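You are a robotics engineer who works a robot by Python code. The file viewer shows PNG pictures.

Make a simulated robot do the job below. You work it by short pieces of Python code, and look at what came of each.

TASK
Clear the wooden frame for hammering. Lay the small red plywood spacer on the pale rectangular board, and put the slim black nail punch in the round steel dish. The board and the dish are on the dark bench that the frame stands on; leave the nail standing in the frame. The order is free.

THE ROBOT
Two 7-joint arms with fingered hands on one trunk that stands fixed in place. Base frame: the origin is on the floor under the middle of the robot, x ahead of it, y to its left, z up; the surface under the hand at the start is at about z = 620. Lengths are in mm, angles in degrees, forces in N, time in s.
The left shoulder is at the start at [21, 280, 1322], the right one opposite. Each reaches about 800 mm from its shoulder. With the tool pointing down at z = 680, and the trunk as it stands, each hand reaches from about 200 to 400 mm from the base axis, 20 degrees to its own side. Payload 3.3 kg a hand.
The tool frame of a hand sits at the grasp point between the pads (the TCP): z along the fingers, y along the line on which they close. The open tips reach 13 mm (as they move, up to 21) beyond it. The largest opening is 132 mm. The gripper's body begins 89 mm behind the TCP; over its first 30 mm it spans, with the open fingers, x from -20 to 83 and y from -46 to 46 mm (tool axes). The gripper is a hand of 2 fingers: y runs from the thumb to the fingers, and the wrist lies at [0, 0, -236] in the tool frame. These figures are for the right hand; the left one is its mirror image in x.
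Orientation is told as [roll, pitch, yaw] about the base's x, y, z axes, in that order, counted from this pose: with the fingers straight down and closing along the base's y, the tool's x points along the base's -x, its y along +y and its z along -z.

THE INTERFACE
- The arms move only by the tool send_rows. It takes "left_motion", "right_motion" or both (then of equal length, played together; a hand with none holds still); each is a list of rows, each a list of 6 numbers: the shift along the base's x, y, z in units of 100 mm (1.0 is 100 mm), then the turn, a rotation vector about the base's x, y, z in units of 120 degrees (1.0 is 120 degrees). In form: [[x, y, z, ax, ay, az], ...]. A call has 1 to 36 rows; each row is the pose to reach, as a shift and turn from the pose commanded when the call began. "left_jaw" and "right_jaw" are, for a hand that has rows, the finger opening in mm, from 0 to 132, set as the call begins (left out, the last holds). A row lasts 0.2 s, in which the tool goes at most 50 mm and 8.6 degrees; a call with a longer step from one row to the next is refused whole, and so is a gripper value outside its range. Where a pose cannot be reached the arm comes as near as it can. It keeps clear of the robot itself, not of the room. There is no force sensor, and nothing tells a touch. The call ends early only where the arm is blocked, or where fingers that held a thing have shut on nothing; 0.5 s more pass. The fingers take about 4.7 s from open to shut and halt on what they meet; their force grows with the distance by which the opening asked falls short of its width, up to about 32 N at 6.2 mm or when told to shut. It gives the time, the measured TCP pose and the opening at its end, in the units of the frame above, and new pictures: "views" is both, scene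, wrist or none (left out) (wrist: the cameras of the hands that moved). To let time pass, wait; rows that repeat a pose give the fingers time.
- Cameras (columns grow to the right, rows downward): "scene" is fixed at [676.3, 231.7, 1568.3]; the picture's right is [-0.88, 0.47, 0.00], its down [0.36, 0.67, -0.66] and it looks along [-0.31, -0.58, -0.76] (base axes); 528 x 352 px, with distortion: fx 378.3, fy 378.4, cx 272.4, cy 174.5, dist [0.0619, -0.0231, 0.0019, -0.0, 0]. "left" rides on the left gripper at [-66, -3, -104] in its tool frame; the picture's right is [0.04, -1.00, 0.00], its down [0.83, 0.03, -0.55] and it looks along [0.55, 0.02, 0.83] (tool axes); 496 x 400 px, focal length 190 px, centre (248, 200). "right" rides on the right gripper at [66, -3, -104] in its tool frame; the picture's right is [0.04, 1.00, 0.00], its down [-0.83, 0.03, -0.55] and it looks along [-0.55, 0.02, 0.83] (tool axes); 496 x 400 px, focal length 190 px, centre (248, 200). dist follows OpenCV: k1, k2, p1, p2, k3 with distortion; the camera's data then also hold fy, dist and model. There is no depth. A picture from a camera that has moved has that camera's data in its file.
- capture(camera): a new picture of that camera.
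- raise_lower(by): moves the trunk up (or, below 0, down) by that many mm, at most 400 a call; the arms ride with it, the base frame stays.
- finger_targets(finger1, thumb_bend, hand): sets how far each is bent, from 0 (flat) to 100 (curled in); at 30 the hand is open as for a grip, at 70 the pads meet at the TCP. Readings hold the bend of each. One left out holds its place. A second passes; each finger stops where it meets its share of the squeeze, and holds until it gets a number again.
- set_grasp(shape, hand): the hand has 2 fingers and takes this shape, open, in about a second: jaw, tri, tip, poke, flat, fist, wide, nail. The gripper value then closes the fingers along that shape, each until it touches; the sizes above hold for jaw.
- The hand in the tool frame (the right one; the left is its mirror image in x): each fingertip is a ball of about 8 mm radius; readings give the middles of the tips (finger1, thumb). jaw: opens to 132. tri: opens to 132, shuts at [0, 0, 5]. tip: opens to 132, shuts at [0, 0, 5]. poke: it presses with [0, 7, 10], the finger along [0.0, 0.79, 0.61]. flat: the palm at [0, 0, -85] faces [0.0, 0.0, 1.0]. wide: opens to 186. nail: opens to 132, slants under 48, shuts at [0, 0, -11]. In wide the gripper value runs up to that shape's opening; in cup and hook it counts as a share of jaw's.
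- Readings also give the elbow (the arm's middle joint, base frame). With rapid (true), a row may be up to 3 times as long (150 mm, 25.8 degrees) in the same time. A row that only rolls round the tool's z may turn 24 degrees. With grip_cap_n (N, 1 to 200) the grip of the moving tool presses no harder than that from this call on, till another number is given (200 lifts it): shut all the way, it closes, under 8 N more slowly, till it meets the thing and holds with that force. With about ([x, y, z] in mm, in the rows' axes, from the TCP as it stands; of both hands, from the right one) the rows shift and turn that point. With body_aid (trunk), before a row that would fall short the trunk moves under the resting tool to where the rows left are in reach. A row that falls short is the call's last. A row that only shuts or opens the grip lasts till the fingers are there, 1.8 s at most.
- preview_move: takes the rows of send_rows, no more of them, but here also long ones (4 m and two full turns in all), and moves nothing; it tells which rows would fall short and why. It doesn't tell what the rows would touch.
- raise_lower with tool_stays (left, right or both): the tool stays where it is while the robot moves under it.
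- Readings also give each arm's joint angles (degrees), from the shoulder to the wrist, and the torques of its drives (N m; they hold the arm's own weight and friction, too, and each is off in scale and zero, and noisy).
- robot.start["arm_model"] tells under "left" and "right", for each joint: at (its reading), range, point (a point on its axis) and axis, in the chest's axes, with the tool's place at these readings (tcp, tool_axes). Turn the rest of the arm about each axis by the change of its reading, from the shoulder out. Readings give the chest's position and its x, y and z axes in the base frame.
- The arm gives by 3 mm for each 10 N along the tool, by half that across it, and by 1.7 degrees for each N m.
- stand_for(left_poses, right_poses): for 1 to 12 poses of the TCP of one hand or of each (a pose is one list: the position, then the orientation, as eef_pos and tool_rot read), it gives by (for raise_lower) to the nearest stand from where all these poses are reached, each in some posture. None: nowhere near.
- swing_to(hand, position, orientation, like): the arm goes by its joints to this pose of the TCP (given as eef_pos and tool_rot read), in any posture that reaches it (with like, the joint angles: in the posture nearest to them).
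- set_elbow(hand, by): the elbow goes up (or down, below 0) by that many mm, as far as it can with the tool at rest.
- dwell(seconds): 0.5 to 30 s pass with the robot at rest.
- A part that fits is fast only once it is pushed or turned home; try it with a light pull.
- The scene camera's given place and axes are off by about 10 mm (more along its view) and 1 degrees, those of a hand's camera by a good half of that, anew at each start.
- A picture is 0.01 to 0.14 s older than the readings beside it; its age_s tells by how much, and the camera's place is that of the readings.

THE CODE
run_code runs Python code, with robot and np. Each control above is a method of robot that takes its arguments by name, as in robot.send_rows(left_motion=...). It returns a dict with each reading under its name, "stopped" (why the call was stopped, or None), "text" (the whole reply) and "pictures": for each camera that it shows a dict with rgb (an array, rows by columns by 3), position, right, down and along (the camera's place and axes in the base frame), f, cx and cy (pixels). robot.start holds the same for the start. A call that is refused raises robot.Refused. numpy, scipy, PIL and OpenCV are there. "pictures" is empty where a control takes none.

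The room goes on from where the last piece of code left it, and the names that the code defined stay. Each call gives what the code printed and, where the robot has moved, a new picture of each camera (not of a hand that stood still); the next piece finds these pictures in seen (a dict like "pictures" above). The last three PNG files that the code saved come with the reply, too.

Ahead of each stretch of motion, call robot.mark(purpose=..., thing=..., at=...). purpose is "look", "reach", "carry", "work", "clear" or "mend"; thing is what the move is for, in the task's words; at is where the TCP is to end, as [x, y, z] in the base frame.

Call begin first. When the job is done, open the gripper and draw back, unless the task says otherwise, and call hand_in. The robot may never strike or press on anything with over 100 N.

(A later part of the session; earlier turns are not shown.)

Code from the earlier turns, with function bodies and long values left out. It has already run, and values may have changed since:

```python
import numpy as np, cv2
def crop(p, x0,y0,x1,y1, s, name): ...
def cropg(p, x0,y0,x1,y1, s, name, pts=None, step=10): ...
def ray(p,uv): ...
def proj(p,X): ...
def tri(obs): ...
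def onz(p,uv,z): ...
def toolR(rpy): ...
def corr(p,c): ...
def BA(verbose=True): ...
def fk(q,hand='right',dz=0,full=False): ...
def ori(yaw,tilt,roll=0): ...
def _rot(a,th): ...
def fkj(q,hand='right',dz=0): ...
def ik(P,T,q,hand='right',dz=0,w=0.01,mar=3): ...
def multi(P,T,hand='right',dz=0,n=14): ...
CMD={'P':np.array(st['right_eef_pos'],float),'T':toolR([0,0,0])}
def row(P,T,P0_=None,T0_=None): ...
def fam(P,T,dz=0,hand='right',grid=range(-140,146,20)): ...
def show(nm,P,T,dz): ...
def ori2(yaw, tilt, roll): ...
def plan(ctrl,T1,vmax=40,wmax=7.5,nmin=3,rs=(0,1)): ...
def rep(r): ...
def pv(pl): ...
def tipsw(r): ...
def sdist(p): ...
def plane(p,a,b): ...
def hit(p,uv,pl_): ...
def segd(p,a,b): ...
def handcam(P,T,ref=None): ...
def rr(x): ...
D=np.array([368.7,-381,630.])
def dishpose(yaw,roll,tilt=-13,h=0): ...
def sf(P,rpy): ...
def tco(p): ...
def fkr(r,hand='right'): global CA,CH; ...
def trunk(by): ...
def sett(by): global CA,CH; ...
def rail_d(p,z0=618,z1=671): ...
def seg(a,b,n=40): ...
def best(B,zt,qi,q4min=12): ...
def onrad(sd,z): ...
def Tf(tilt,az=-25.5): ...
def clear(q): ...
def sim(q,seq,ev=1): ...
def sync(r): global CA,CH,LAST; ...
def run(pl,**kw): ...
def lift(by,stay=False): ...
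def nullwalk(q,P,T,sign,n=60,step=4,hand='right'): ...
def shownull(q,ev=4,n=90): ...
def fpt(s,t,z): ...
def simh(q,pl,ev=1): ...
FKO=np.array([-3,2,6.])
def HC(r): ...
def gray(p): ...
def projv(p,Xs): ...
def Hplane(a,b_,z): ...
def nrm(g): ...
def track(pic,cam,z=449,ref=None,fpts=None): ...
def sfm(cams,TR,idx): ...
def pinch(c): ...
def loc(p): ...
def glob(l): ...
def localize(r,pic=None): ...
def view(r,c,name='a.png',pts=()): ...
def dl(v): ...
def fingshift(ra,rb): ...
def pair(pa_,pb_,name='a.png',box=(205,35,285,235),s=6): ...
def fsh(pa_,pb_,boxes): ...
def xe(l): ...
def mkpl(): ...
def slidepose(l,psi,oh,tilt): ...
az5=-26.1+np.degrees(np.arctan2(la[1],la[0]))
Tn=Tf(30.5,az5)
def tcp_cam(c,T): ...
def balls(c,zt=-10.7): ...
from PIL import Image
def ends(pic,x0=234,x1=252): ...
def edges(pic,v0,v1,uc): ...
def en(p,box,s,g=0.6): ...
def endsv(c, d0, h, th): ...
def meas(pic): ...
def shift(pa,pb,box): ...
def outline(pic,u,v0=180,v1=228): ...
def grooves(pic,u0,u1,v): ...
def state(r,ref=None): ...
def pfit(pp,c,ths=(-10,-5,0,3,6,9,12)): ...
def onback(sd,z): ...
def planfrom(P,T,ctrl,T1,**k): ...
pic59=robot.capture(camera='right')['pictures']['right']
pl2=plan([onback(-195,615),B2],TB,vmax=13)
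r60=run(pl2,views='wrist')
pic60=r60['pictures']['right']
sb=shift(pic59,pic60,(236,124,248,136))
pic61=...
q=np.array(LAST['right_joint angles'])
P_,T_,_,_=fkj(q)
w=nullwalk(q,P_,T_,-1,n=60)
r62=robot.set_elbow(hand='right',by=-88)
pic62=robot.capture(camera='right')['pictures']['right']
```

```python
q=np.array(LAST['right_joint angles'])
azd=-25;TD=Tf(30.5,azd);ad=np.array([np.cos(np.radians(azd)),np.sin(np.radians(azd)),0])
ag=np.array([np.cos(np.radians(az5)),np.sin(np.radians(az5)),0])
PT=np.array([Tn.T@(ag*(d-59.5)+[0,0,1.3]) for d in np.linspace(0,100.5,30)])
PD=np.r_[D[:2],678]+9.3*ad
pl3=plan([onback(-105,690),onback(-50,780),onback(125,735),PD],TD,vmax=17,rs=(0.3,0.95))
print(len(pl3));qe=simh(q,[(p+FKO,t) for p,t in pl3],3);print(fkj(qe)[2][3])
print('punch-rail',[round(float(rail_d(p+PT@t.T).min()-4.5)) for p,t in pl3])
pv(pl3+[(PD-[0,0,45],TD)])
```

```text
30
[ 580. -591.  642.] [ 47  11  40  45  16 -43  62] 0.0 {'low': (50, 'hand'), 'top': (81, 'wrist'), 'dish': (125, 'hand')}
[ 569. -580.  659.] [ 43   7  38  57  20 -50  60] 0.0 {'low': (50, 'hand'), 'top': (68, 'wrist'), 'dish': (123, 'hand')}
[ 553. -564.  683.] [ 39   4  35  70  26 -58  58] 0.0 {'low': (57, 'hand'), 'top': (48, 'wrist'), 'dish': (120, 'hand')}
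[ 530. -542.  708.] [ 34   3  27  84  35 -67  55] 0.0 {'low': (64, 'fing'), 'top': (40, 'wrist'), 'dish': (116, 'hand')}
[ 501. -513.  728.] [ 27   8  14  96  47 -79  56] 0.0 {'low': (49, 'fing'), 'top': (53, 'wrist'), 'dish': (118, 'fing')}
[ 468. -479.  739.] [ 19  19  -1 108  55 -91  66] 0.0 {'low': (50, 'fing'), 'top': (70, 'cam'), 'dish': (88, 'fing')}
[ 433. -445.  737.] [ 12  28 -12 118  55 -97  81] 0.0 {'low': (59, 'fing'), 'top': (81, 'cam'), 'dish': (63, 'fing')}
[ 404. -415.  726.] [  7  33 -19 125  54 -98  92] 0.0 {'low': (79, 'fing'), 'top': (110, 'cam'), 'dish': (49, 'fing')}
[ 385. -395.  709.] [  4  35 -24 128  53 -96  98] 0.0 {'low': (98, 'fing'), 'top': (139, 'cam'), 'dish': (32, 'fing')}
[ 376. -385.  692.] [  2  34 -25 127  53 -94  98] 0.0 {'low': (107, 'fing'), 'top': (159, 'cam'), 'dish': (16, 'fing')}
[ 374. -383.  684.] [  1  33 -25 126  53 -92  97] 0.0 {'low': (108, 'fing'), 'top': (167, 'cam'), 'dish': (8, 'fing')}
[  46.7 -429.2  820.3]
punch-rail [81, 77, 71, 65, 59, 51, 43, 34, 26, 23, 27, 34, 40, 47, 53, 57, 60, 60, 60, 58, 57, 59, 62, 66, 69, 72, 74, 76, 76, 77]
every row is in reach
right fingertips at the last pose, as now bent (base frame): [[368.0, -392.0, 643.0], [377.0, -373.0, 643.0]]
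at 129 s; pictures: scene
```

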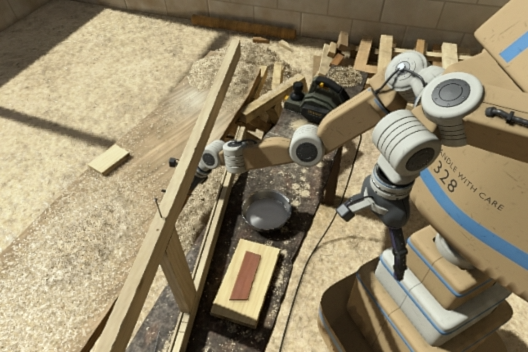

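```python
pl3=plan([onback(-118,695),onback(-62,790),onback(125,735),PD],TD,vmax=17,rs=(0.35,0.95))
qq=q.copy();tops=[]
for p,t in pl3:
    qq,e=ik(p+FKO,t,qq,mar=5);tops.append(clear(qq)['top'][0])
pr=min(float(rail_d(p+PT@t.T).min()-4.5) for p,t in pl3);print(len(pl3),min(tops),pr)
txt=robot.preview_move(right_motion=[row(p,t) for p,t in pl3])['text'];print(txt)
if min(tops)>=27 and pr>=29 and txt.startswith('every row'):
    r63=run(pl3,views='both')
    pic63=r63['pictures']['right']
    Image.fromarray(pic63['rgb']).resize((992,800),Image.LANCZOS).save('a.png')
    cropg(r63['pictures']['scene'],200,130,340,270,6,'b.png',step=20)
```

```text
31 31 32.06242822603846
every row is in reach
right fingertips at the last pose, as now bent (base frame): [[368.0, -392.0, 688.0], [377.0, -373.0, 688.0]]
stopped None t 135.5 pos [378.5, -386.3, 678.8] cmd [ 377.1 -384.9  678. ] rot [-0.1, 30.5, 155.0] w 2.3 tips [[-1.3, 9.4, -10.9], [0.3, -10.8, -10.8]] q [0.8, 31.4, -24.1, 125.5, 55.8, -91.2, 92.7] elbow [46.7, -421.6, 817.5] chest [18.2, -2.8, 1072.1]
 torques [7.33, 3.94, 3.74, 3.56, 0.16, 0.47, 0.06] bend [74.0, 59.0] {'low': (106, 'fing'), 'top': (168, 'cam'), 'dish': (5, 'fing')} fk-read [-4.4  0.2  2.8]
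at 136 s; pictures: scene, right, a.png, b.png
```

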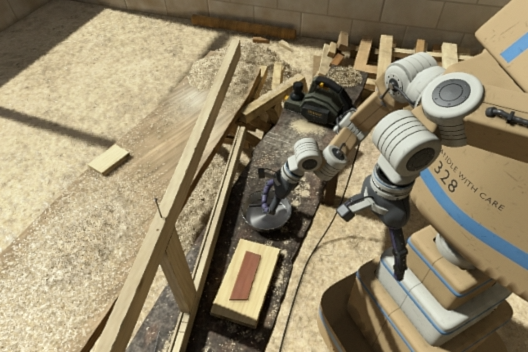

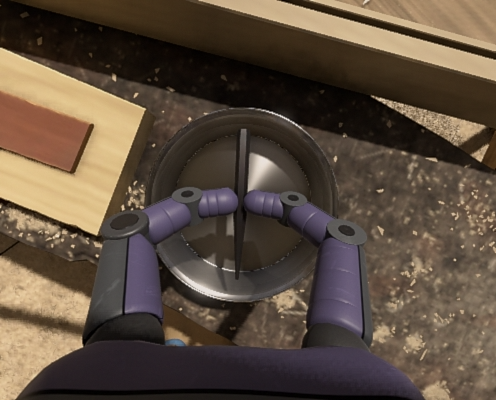

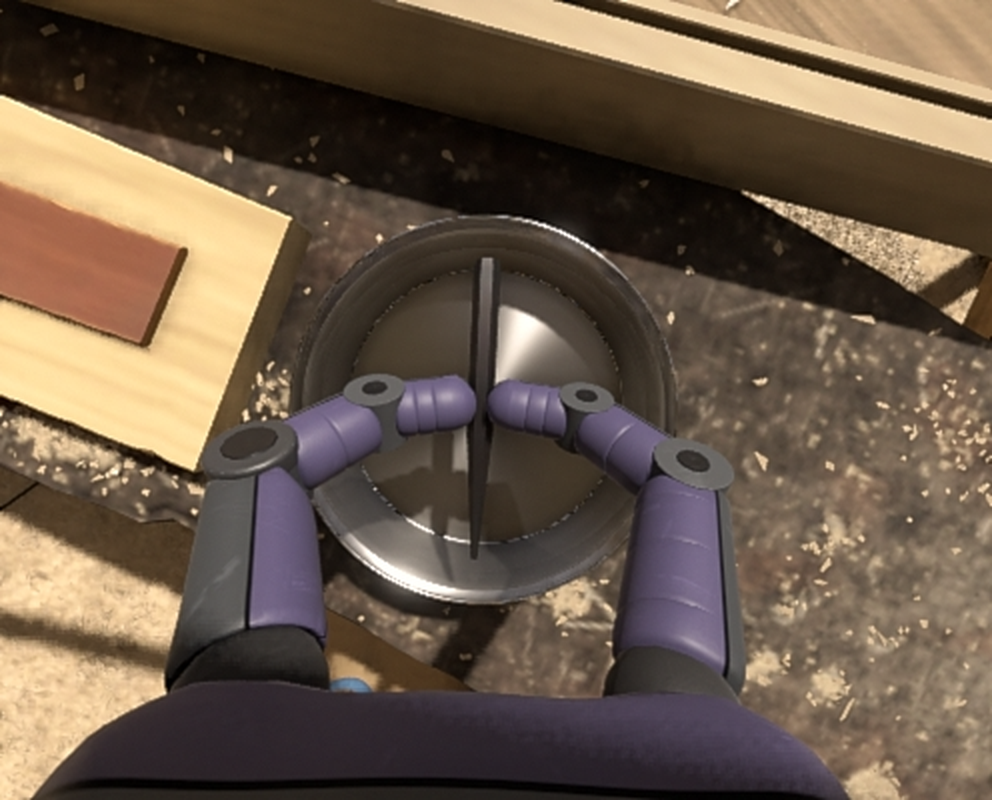

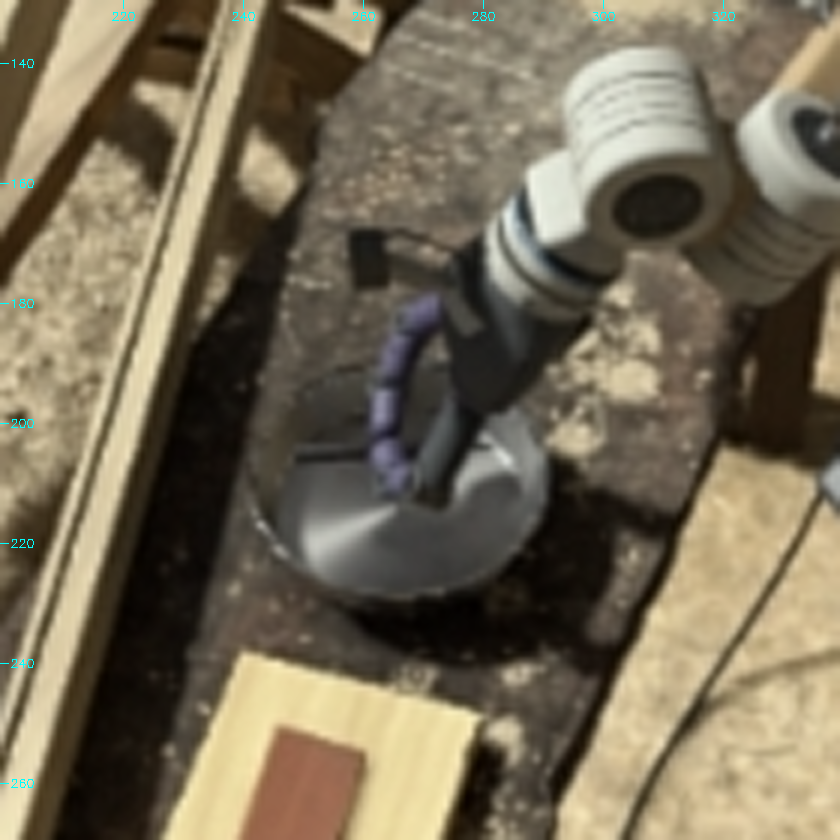

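```python
P0=CMD['P'].copy()
r64=run(plan([P0+[0,0,-33]],TD,vmax=11),views='wrist')
pic64=r64['pictures']['right']
Image.fromarray(np.hstack([en(pic63,(110,70,380,340),3,0.7),en(pic64,(110,70,380,340),3,0.7)])).save('a.png')
```

```text
stopped None t 136.8 pos [375.9, -387.1, 644.2] cmd [ 377.1 -384.9  645. ] rot [0.0, 30.3, 155.2] w 2.3 tips [[-1.3, 9.4, -10.9], [0.3, -10.8, -10.8]] q [-2.8, 16.5, -13.4, 119.5, 55.7, -82.3, 76.8] elbow [27.3, -358.1, 789.2] chest [18.2, -2.7, 1072.1]
 torques [6.74, 1.91, 2.43, 3.84, -0.02, 0.49, 0.02] bend [74.0, 59.0] {'low': (106, 'fing'), 'top': (195, 'cam'), 'dish': (-14, 'fing')} fk-read [-1.9 -0.1  4. ]
at 137 s; pictures: scene, right, a.png
```

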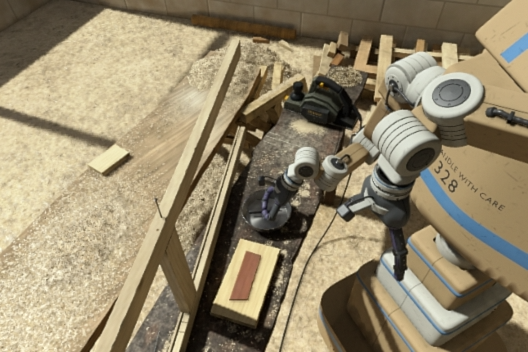

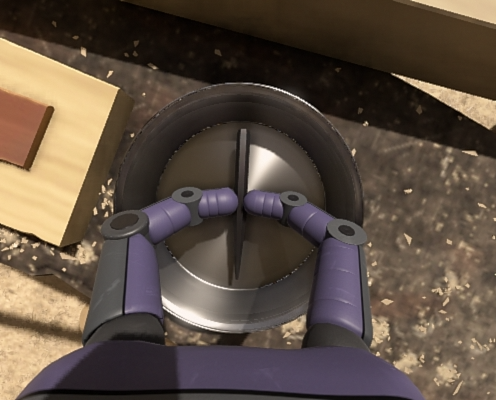

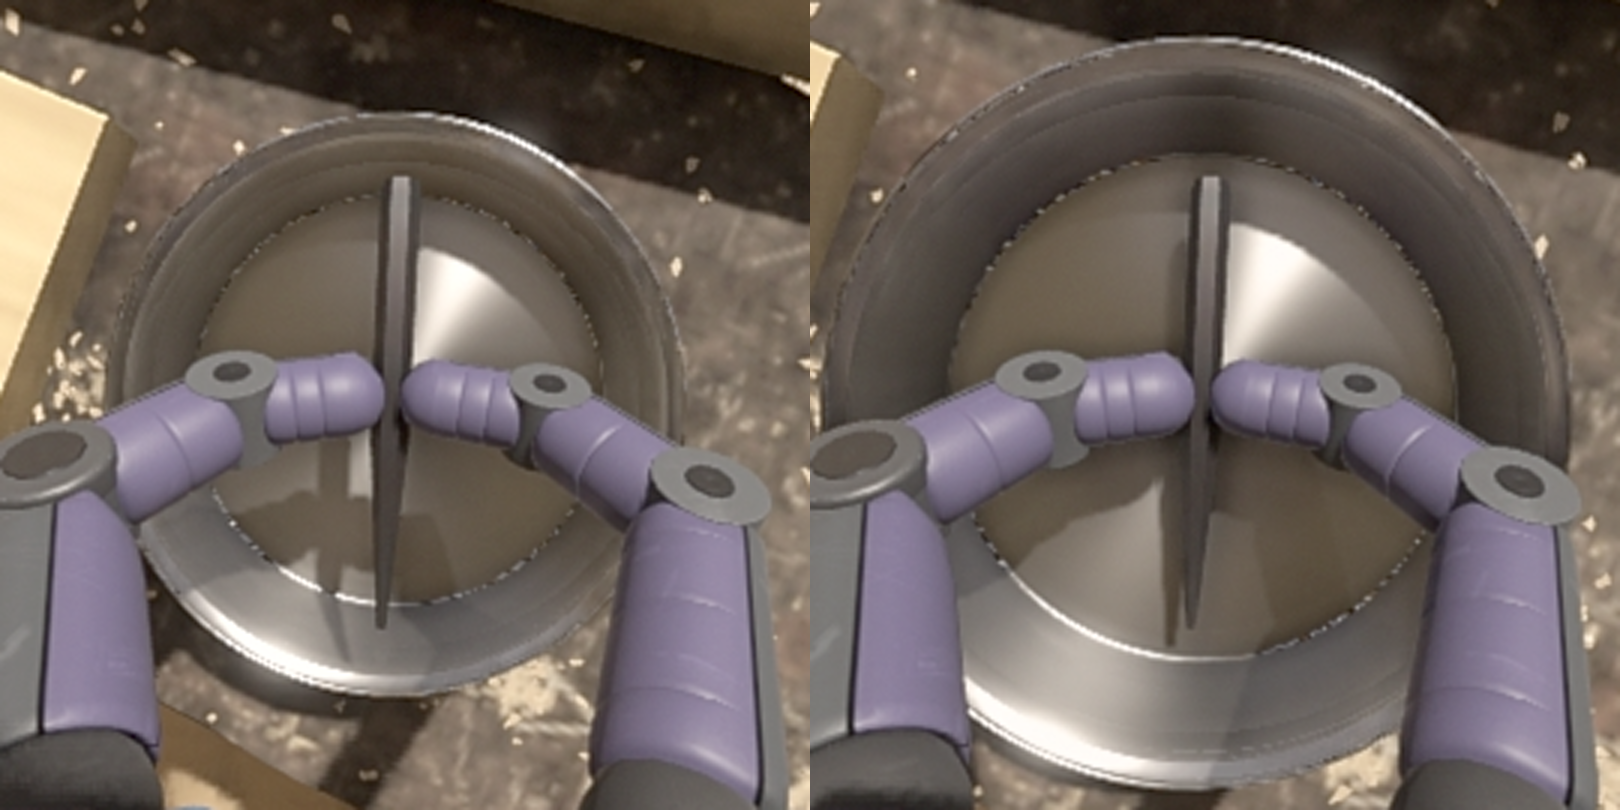

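```python
P0=CMD['P'].copy()
r65=run([(P0+[0,0,z],TD) for z in (-3,-7,-10,-11.5)],views='wrist')
pic65=r65['pictures']['right']
Image.fromarray(np.hstack([en(pic64,(110,60,380,350),3,0.7),en(pic65,(110,60,380,350),3,0.7)])).save('a.png')
pair(pic64,pic65,box=(195,110,295,300),s=5,name='b.png')
```

```text
stopped None t 138.1 pos [376.8, -386.5, 635.0] cmd [ 377.1 -384.9  633.5] rot [0.0, 30.4, 155.2] w 3.1 tips [[-1.3, 9.4, -10.9], [0.3, -10.8, -10.8]] q [-3.7, 10.8, -8.8, 118.0, 53.0, -79.1, 73.0] elbow [21.8, -330.4, 784.2] chest [17.8, -2.3, 1072.1]
 torques [5.74, 1.05, 1.09, 2.97, 0.0, 0.05, 0.03] bend [74.0, 87.0] {'low': (107, 'fing'), 'top': (203, 'cam'), 'dish': (-14, 'fing')} fk-read [-3.4  0.3  3.9]
at 138 s; pictures: scene, right, a.png, b.png
```

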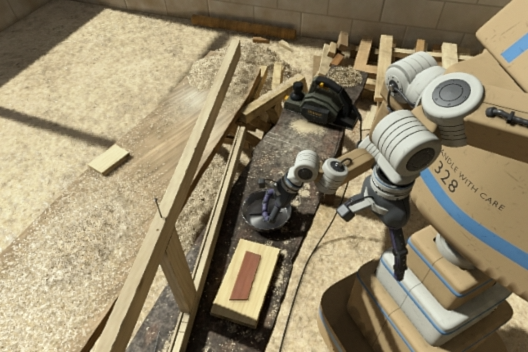

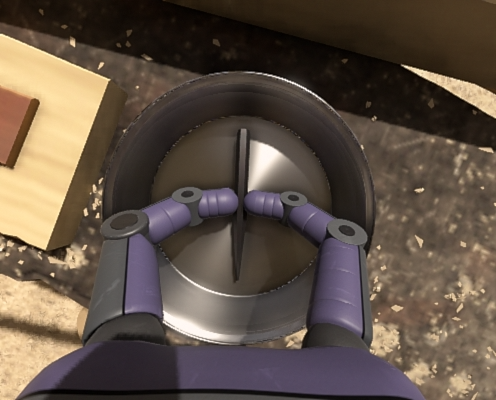

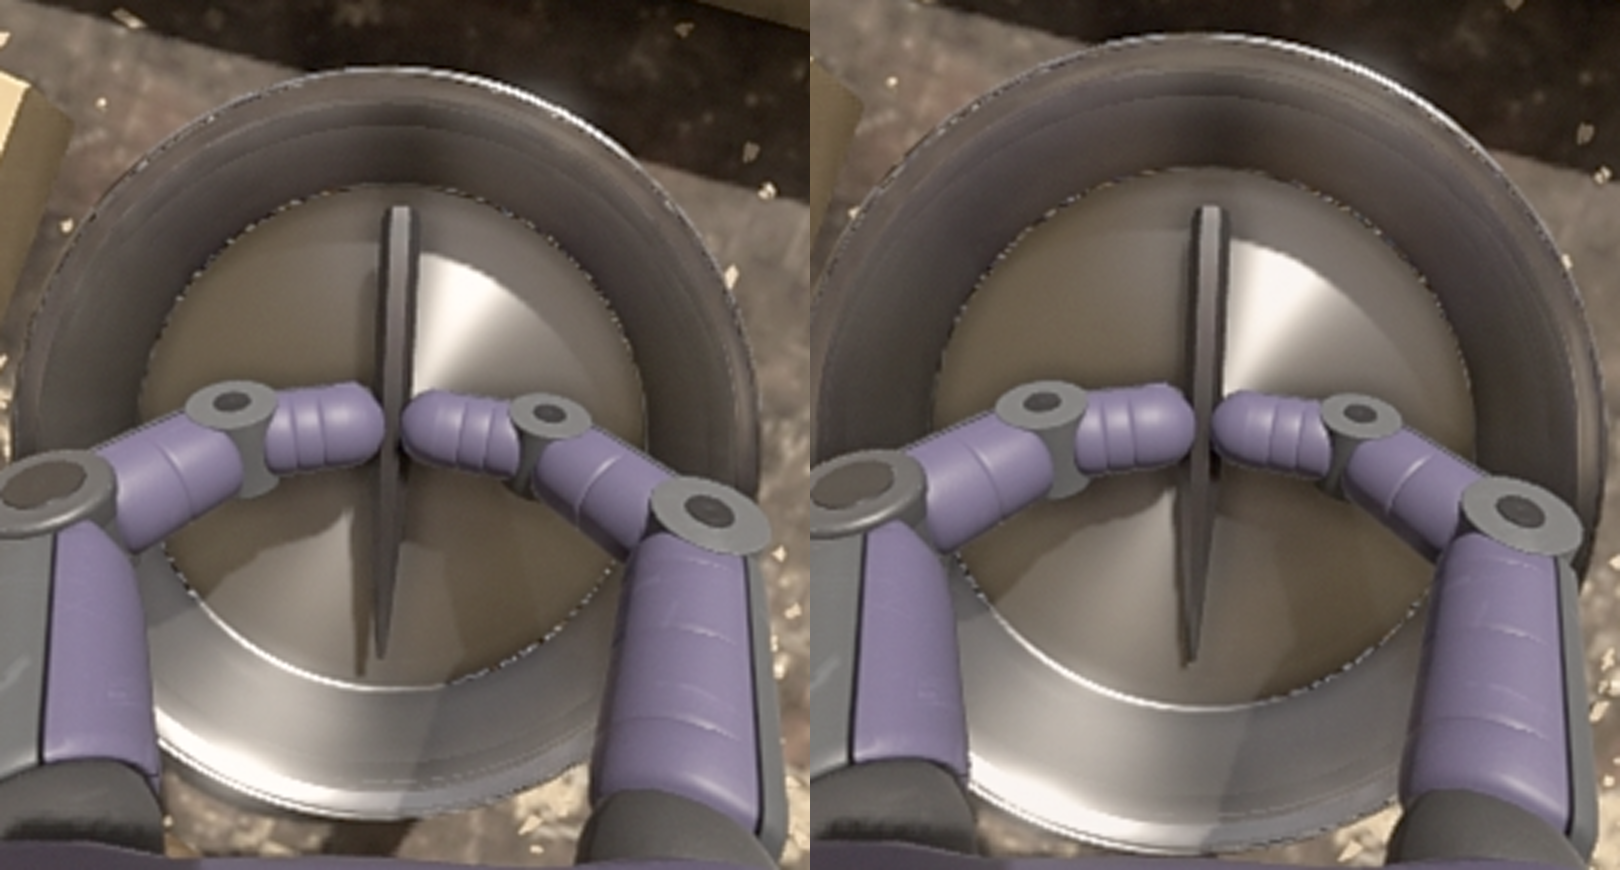

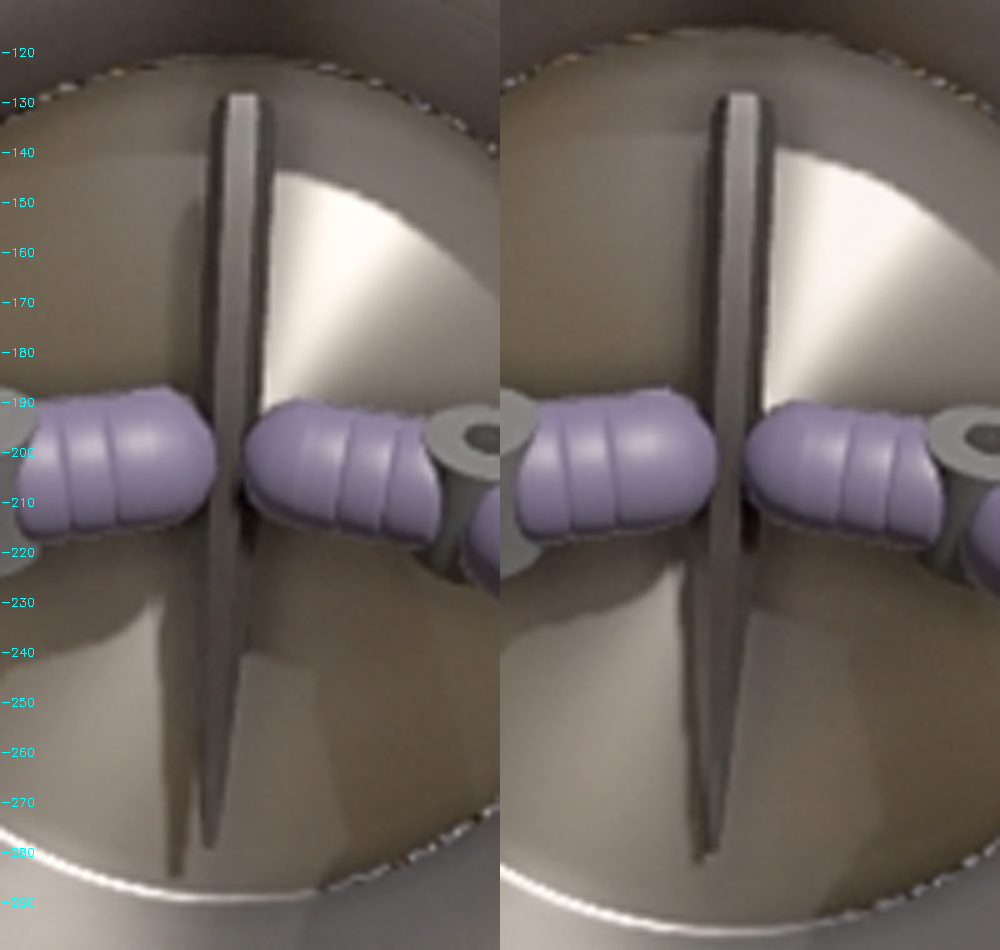

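```python
PE=np.array([350.,-380.,775.])
robot.mark(purpose='clear',thing='black nail punch',at=list(PE))
P0=CMD['P'].copy()
r66=run([(P0+[0,0,z],TD) for z in (0.3,0.6,0.9,1.2)],right_jaw=18,views='wrist')
pic66=r66['pictures']['right']
pair(pic65,pic66,box=(195,110,295,300),s=5,name='b.png')
```

```text
stopped None t 139.7 pos [377.5, -385.3, 635.6] cmd [ 377.1 -384.9  634.7] rot [0.0, 30.4, 155.2] w 17.6 tips [[0.4, 16.6, -11.0], [-0.3, -17.9, -11.0]] q [-3.5, 11.6, -9.8, 118.0, 53.6, -79.4, 73.6] elbow [23.1, -336.0, 785.6] chest [18.1, -2.6, 1072.1]
 torques [7.53, 1.67, 1.41, 3.9, 0.04, 0.29, 0.05] bend [70.0, 54.0] {'low': (107, 'fing'), 'top': (203, 'cam'), 'dish': (-14, 'fing')} fk-read [-3.5  0.2  3.5]
at 140 s; pictures: scene, right, b.png
```

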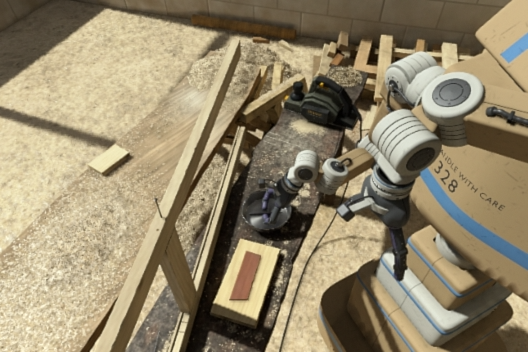

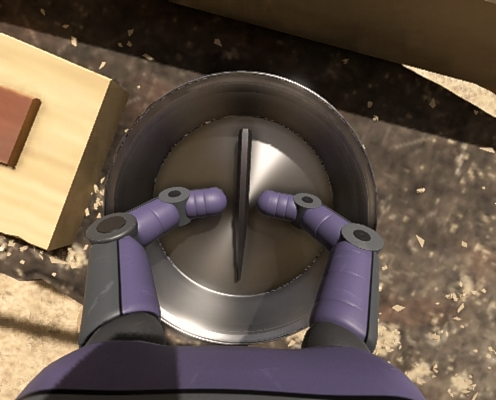

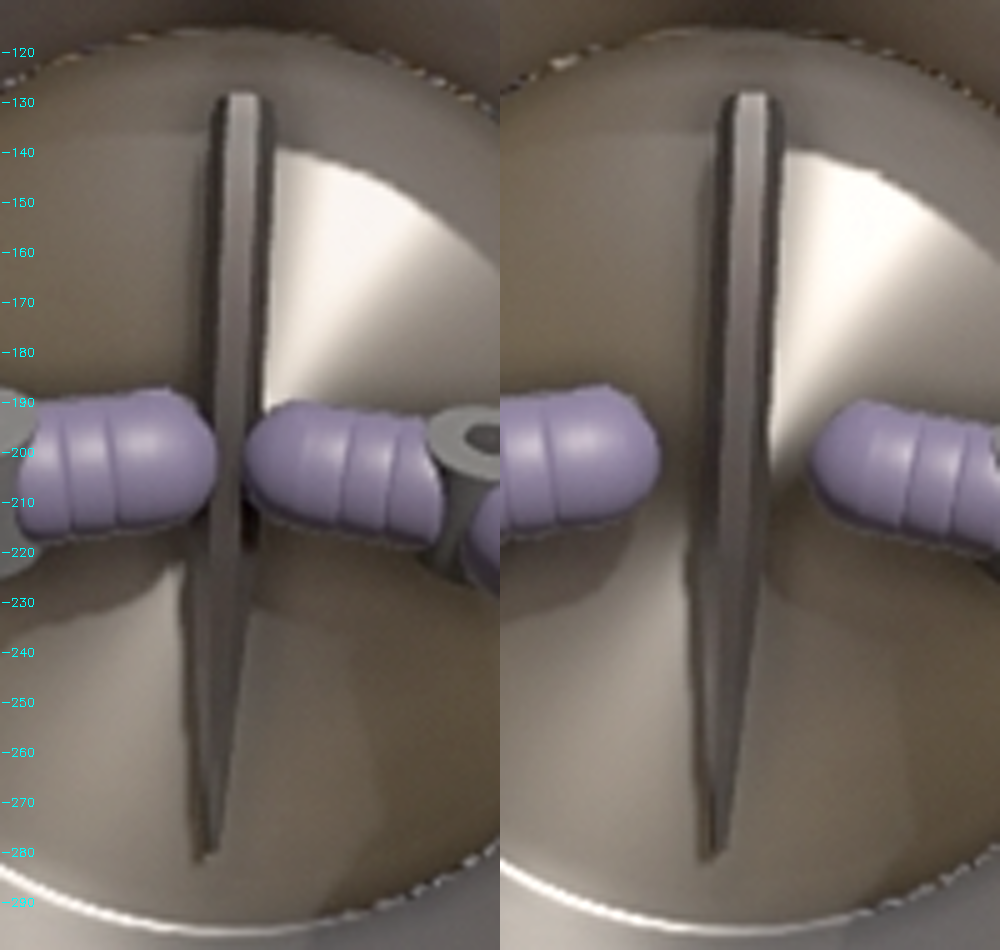

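```python
PE=CMD['P']+[-25,-25,240]
robot.mark(purpose='clear',thing='black nail punch',at=[float(x) for x in PE])
r67=lift(210)
if r67['stopped'] is None:
    r68=run(plan([PE],TD,vmax=9),right_jaw=60,views='both')
    Image.fromarray(r68['pictures']['right']['rgb']).resize((992,800),Image.LANCZOS).save('a.png')
    s0=robot.start['pictures']['scene'];s1=r68['pictures']['scene']
    Image.fromarray(np.hstack([en(s0,(70,20,400,352),2,0.85),en(s1,(70,20,400,352),2,0.85)])).save('b.png')
    Image.fromarray(np.hstack([en(s0,(130,170,310,340),4,0.8),en(s1,(130,170,310,340),4,0.8)])).save('c.png')
```

```text
stopped None t 142.8 pos [377.5, -386.1, 843.9] cmd [ 377.1 -384.9  844.7] rot [-0.2, 30.5, 155.0] w 17.6 tips [[0.4, 16.6, -11.0], [-0.3, -17.9, -11.0]] q [-2.4, 4.2, -5.8, 114.1, 63.5, -77.0, 56.3] elbow [36.3, -302.7, 989.3] chest [4.9, -2.6, 1281.9]
 torques [8.8, 0.81, 0.36, 3.91, -0.07, 0.34, 0.06] bend [70.0, 54.0] {'low': (197, 'fing'), 'top': (96, 'cam'), 'dish': (171, 'fing')} fk-read [-3.8  0.9  3.6]
 left [344.3, -12.2, 1200.9] [0.1, -0.2, 0.0] [0.9999, 0.0, -0.0112] [-564.0, 197.0]
stopped None t 144.5 pos [352.5, -410.4, 874.5] cmd [ 352.1 -409.9  874.7] rot [-0.2, 30.6, 155.0] w 59.6 tips [[0.4, 38.0, -2.4], [-0.1, -38.5, -3.0]] q [-6.1, 19.6, -12.4, 123.0, 68.8, -86.7, 64.3] elbow [18.1, -370.6, 1003.2] chest [4.6, -2.9, 1282.0]
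 torques [6.84, 1.98, 2.73, 3.72, -0.09, 0.27, 0.0] bend [53.0, 40.0] {'low': (224, 'fing'), 'top': (102, 'cam'), 'dish': (200, 'fing')} fk-read [-4.2  0.3  2.1]
at 144 s; pictures: scene, right, left, a.png, b.png, c.png
```

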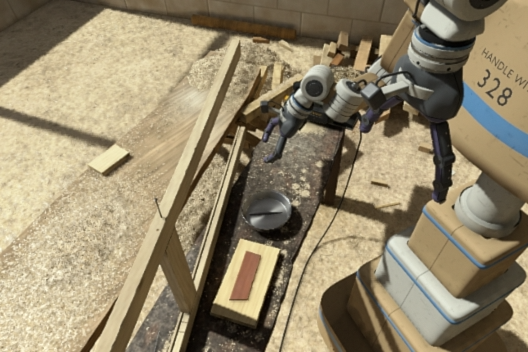

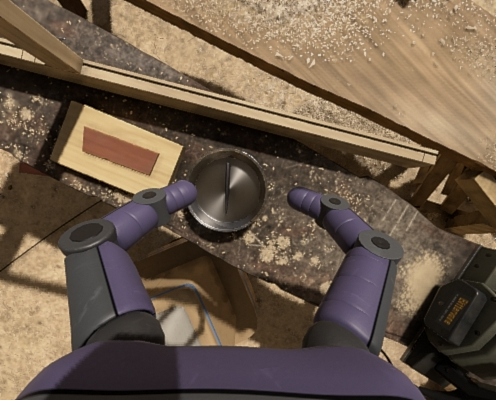

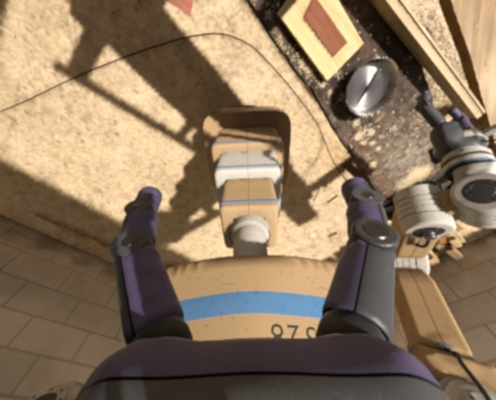

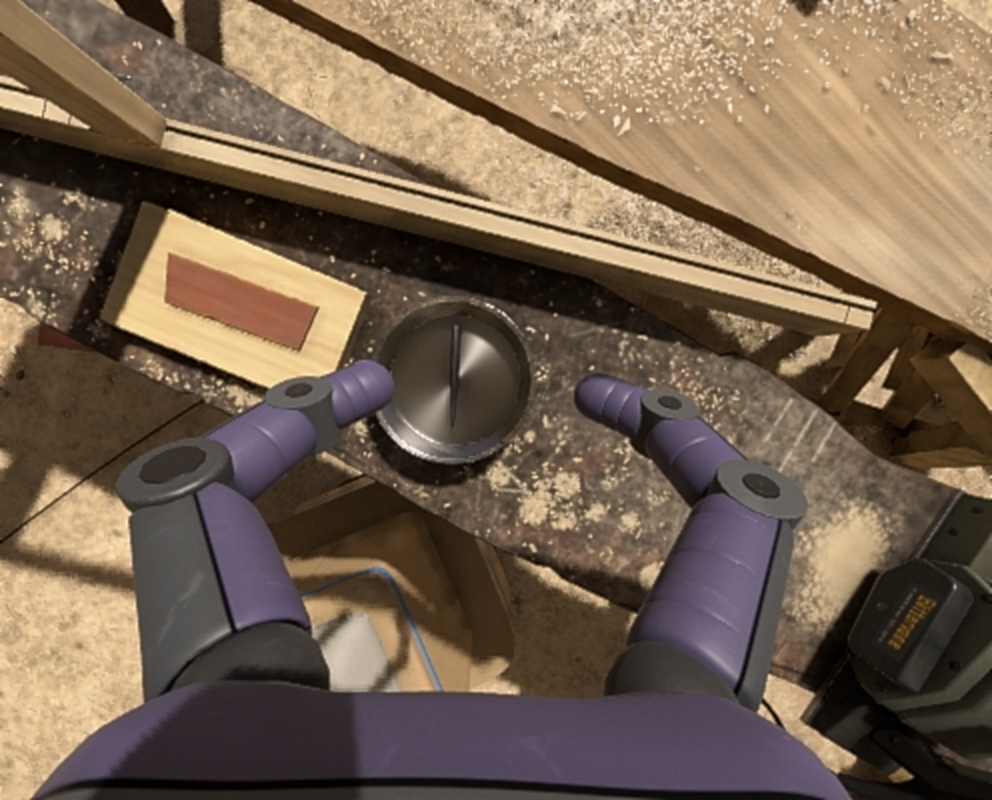

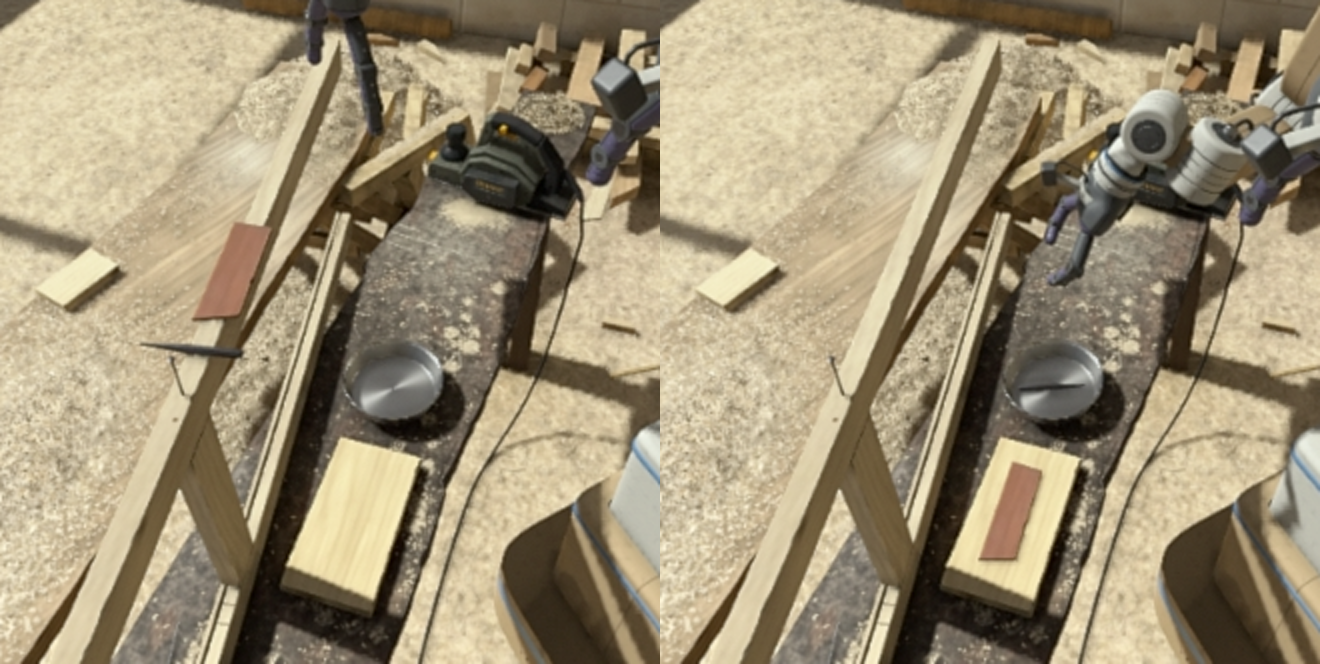

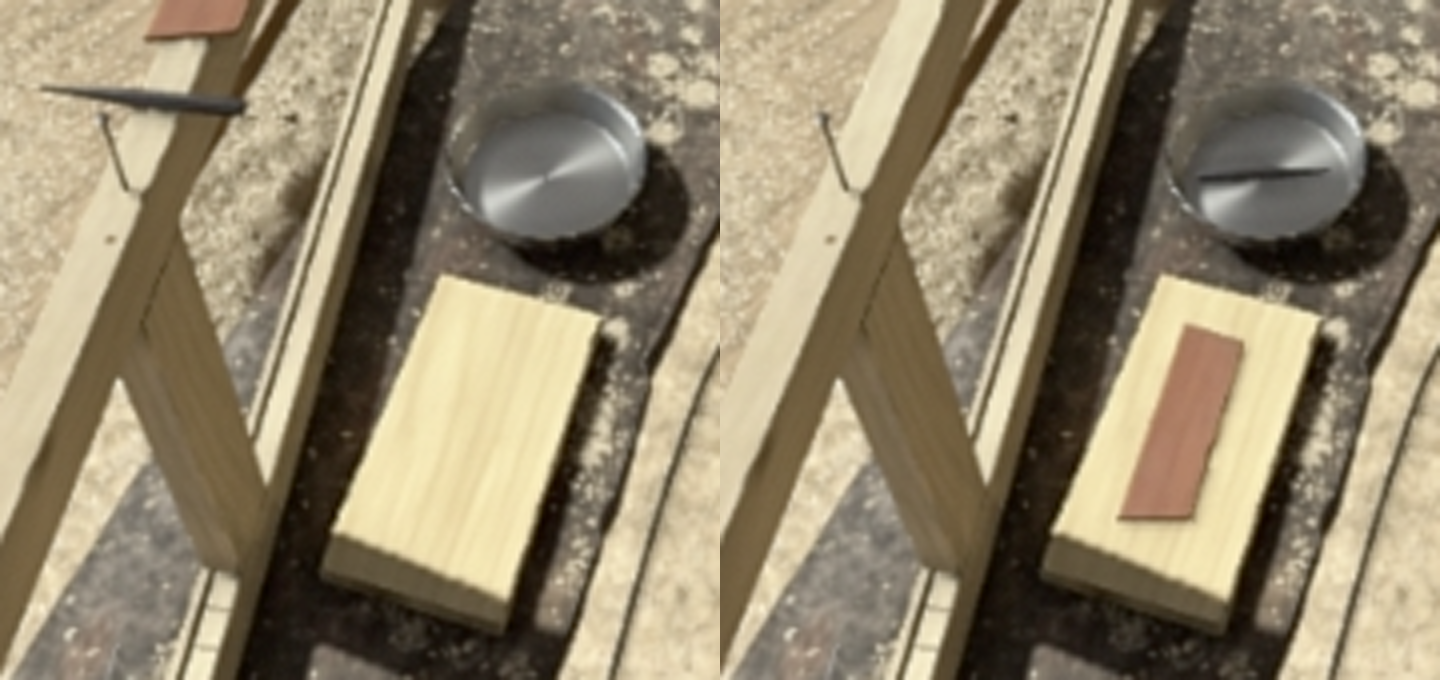

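Request:
hand_in()

```text
Handed in.
```

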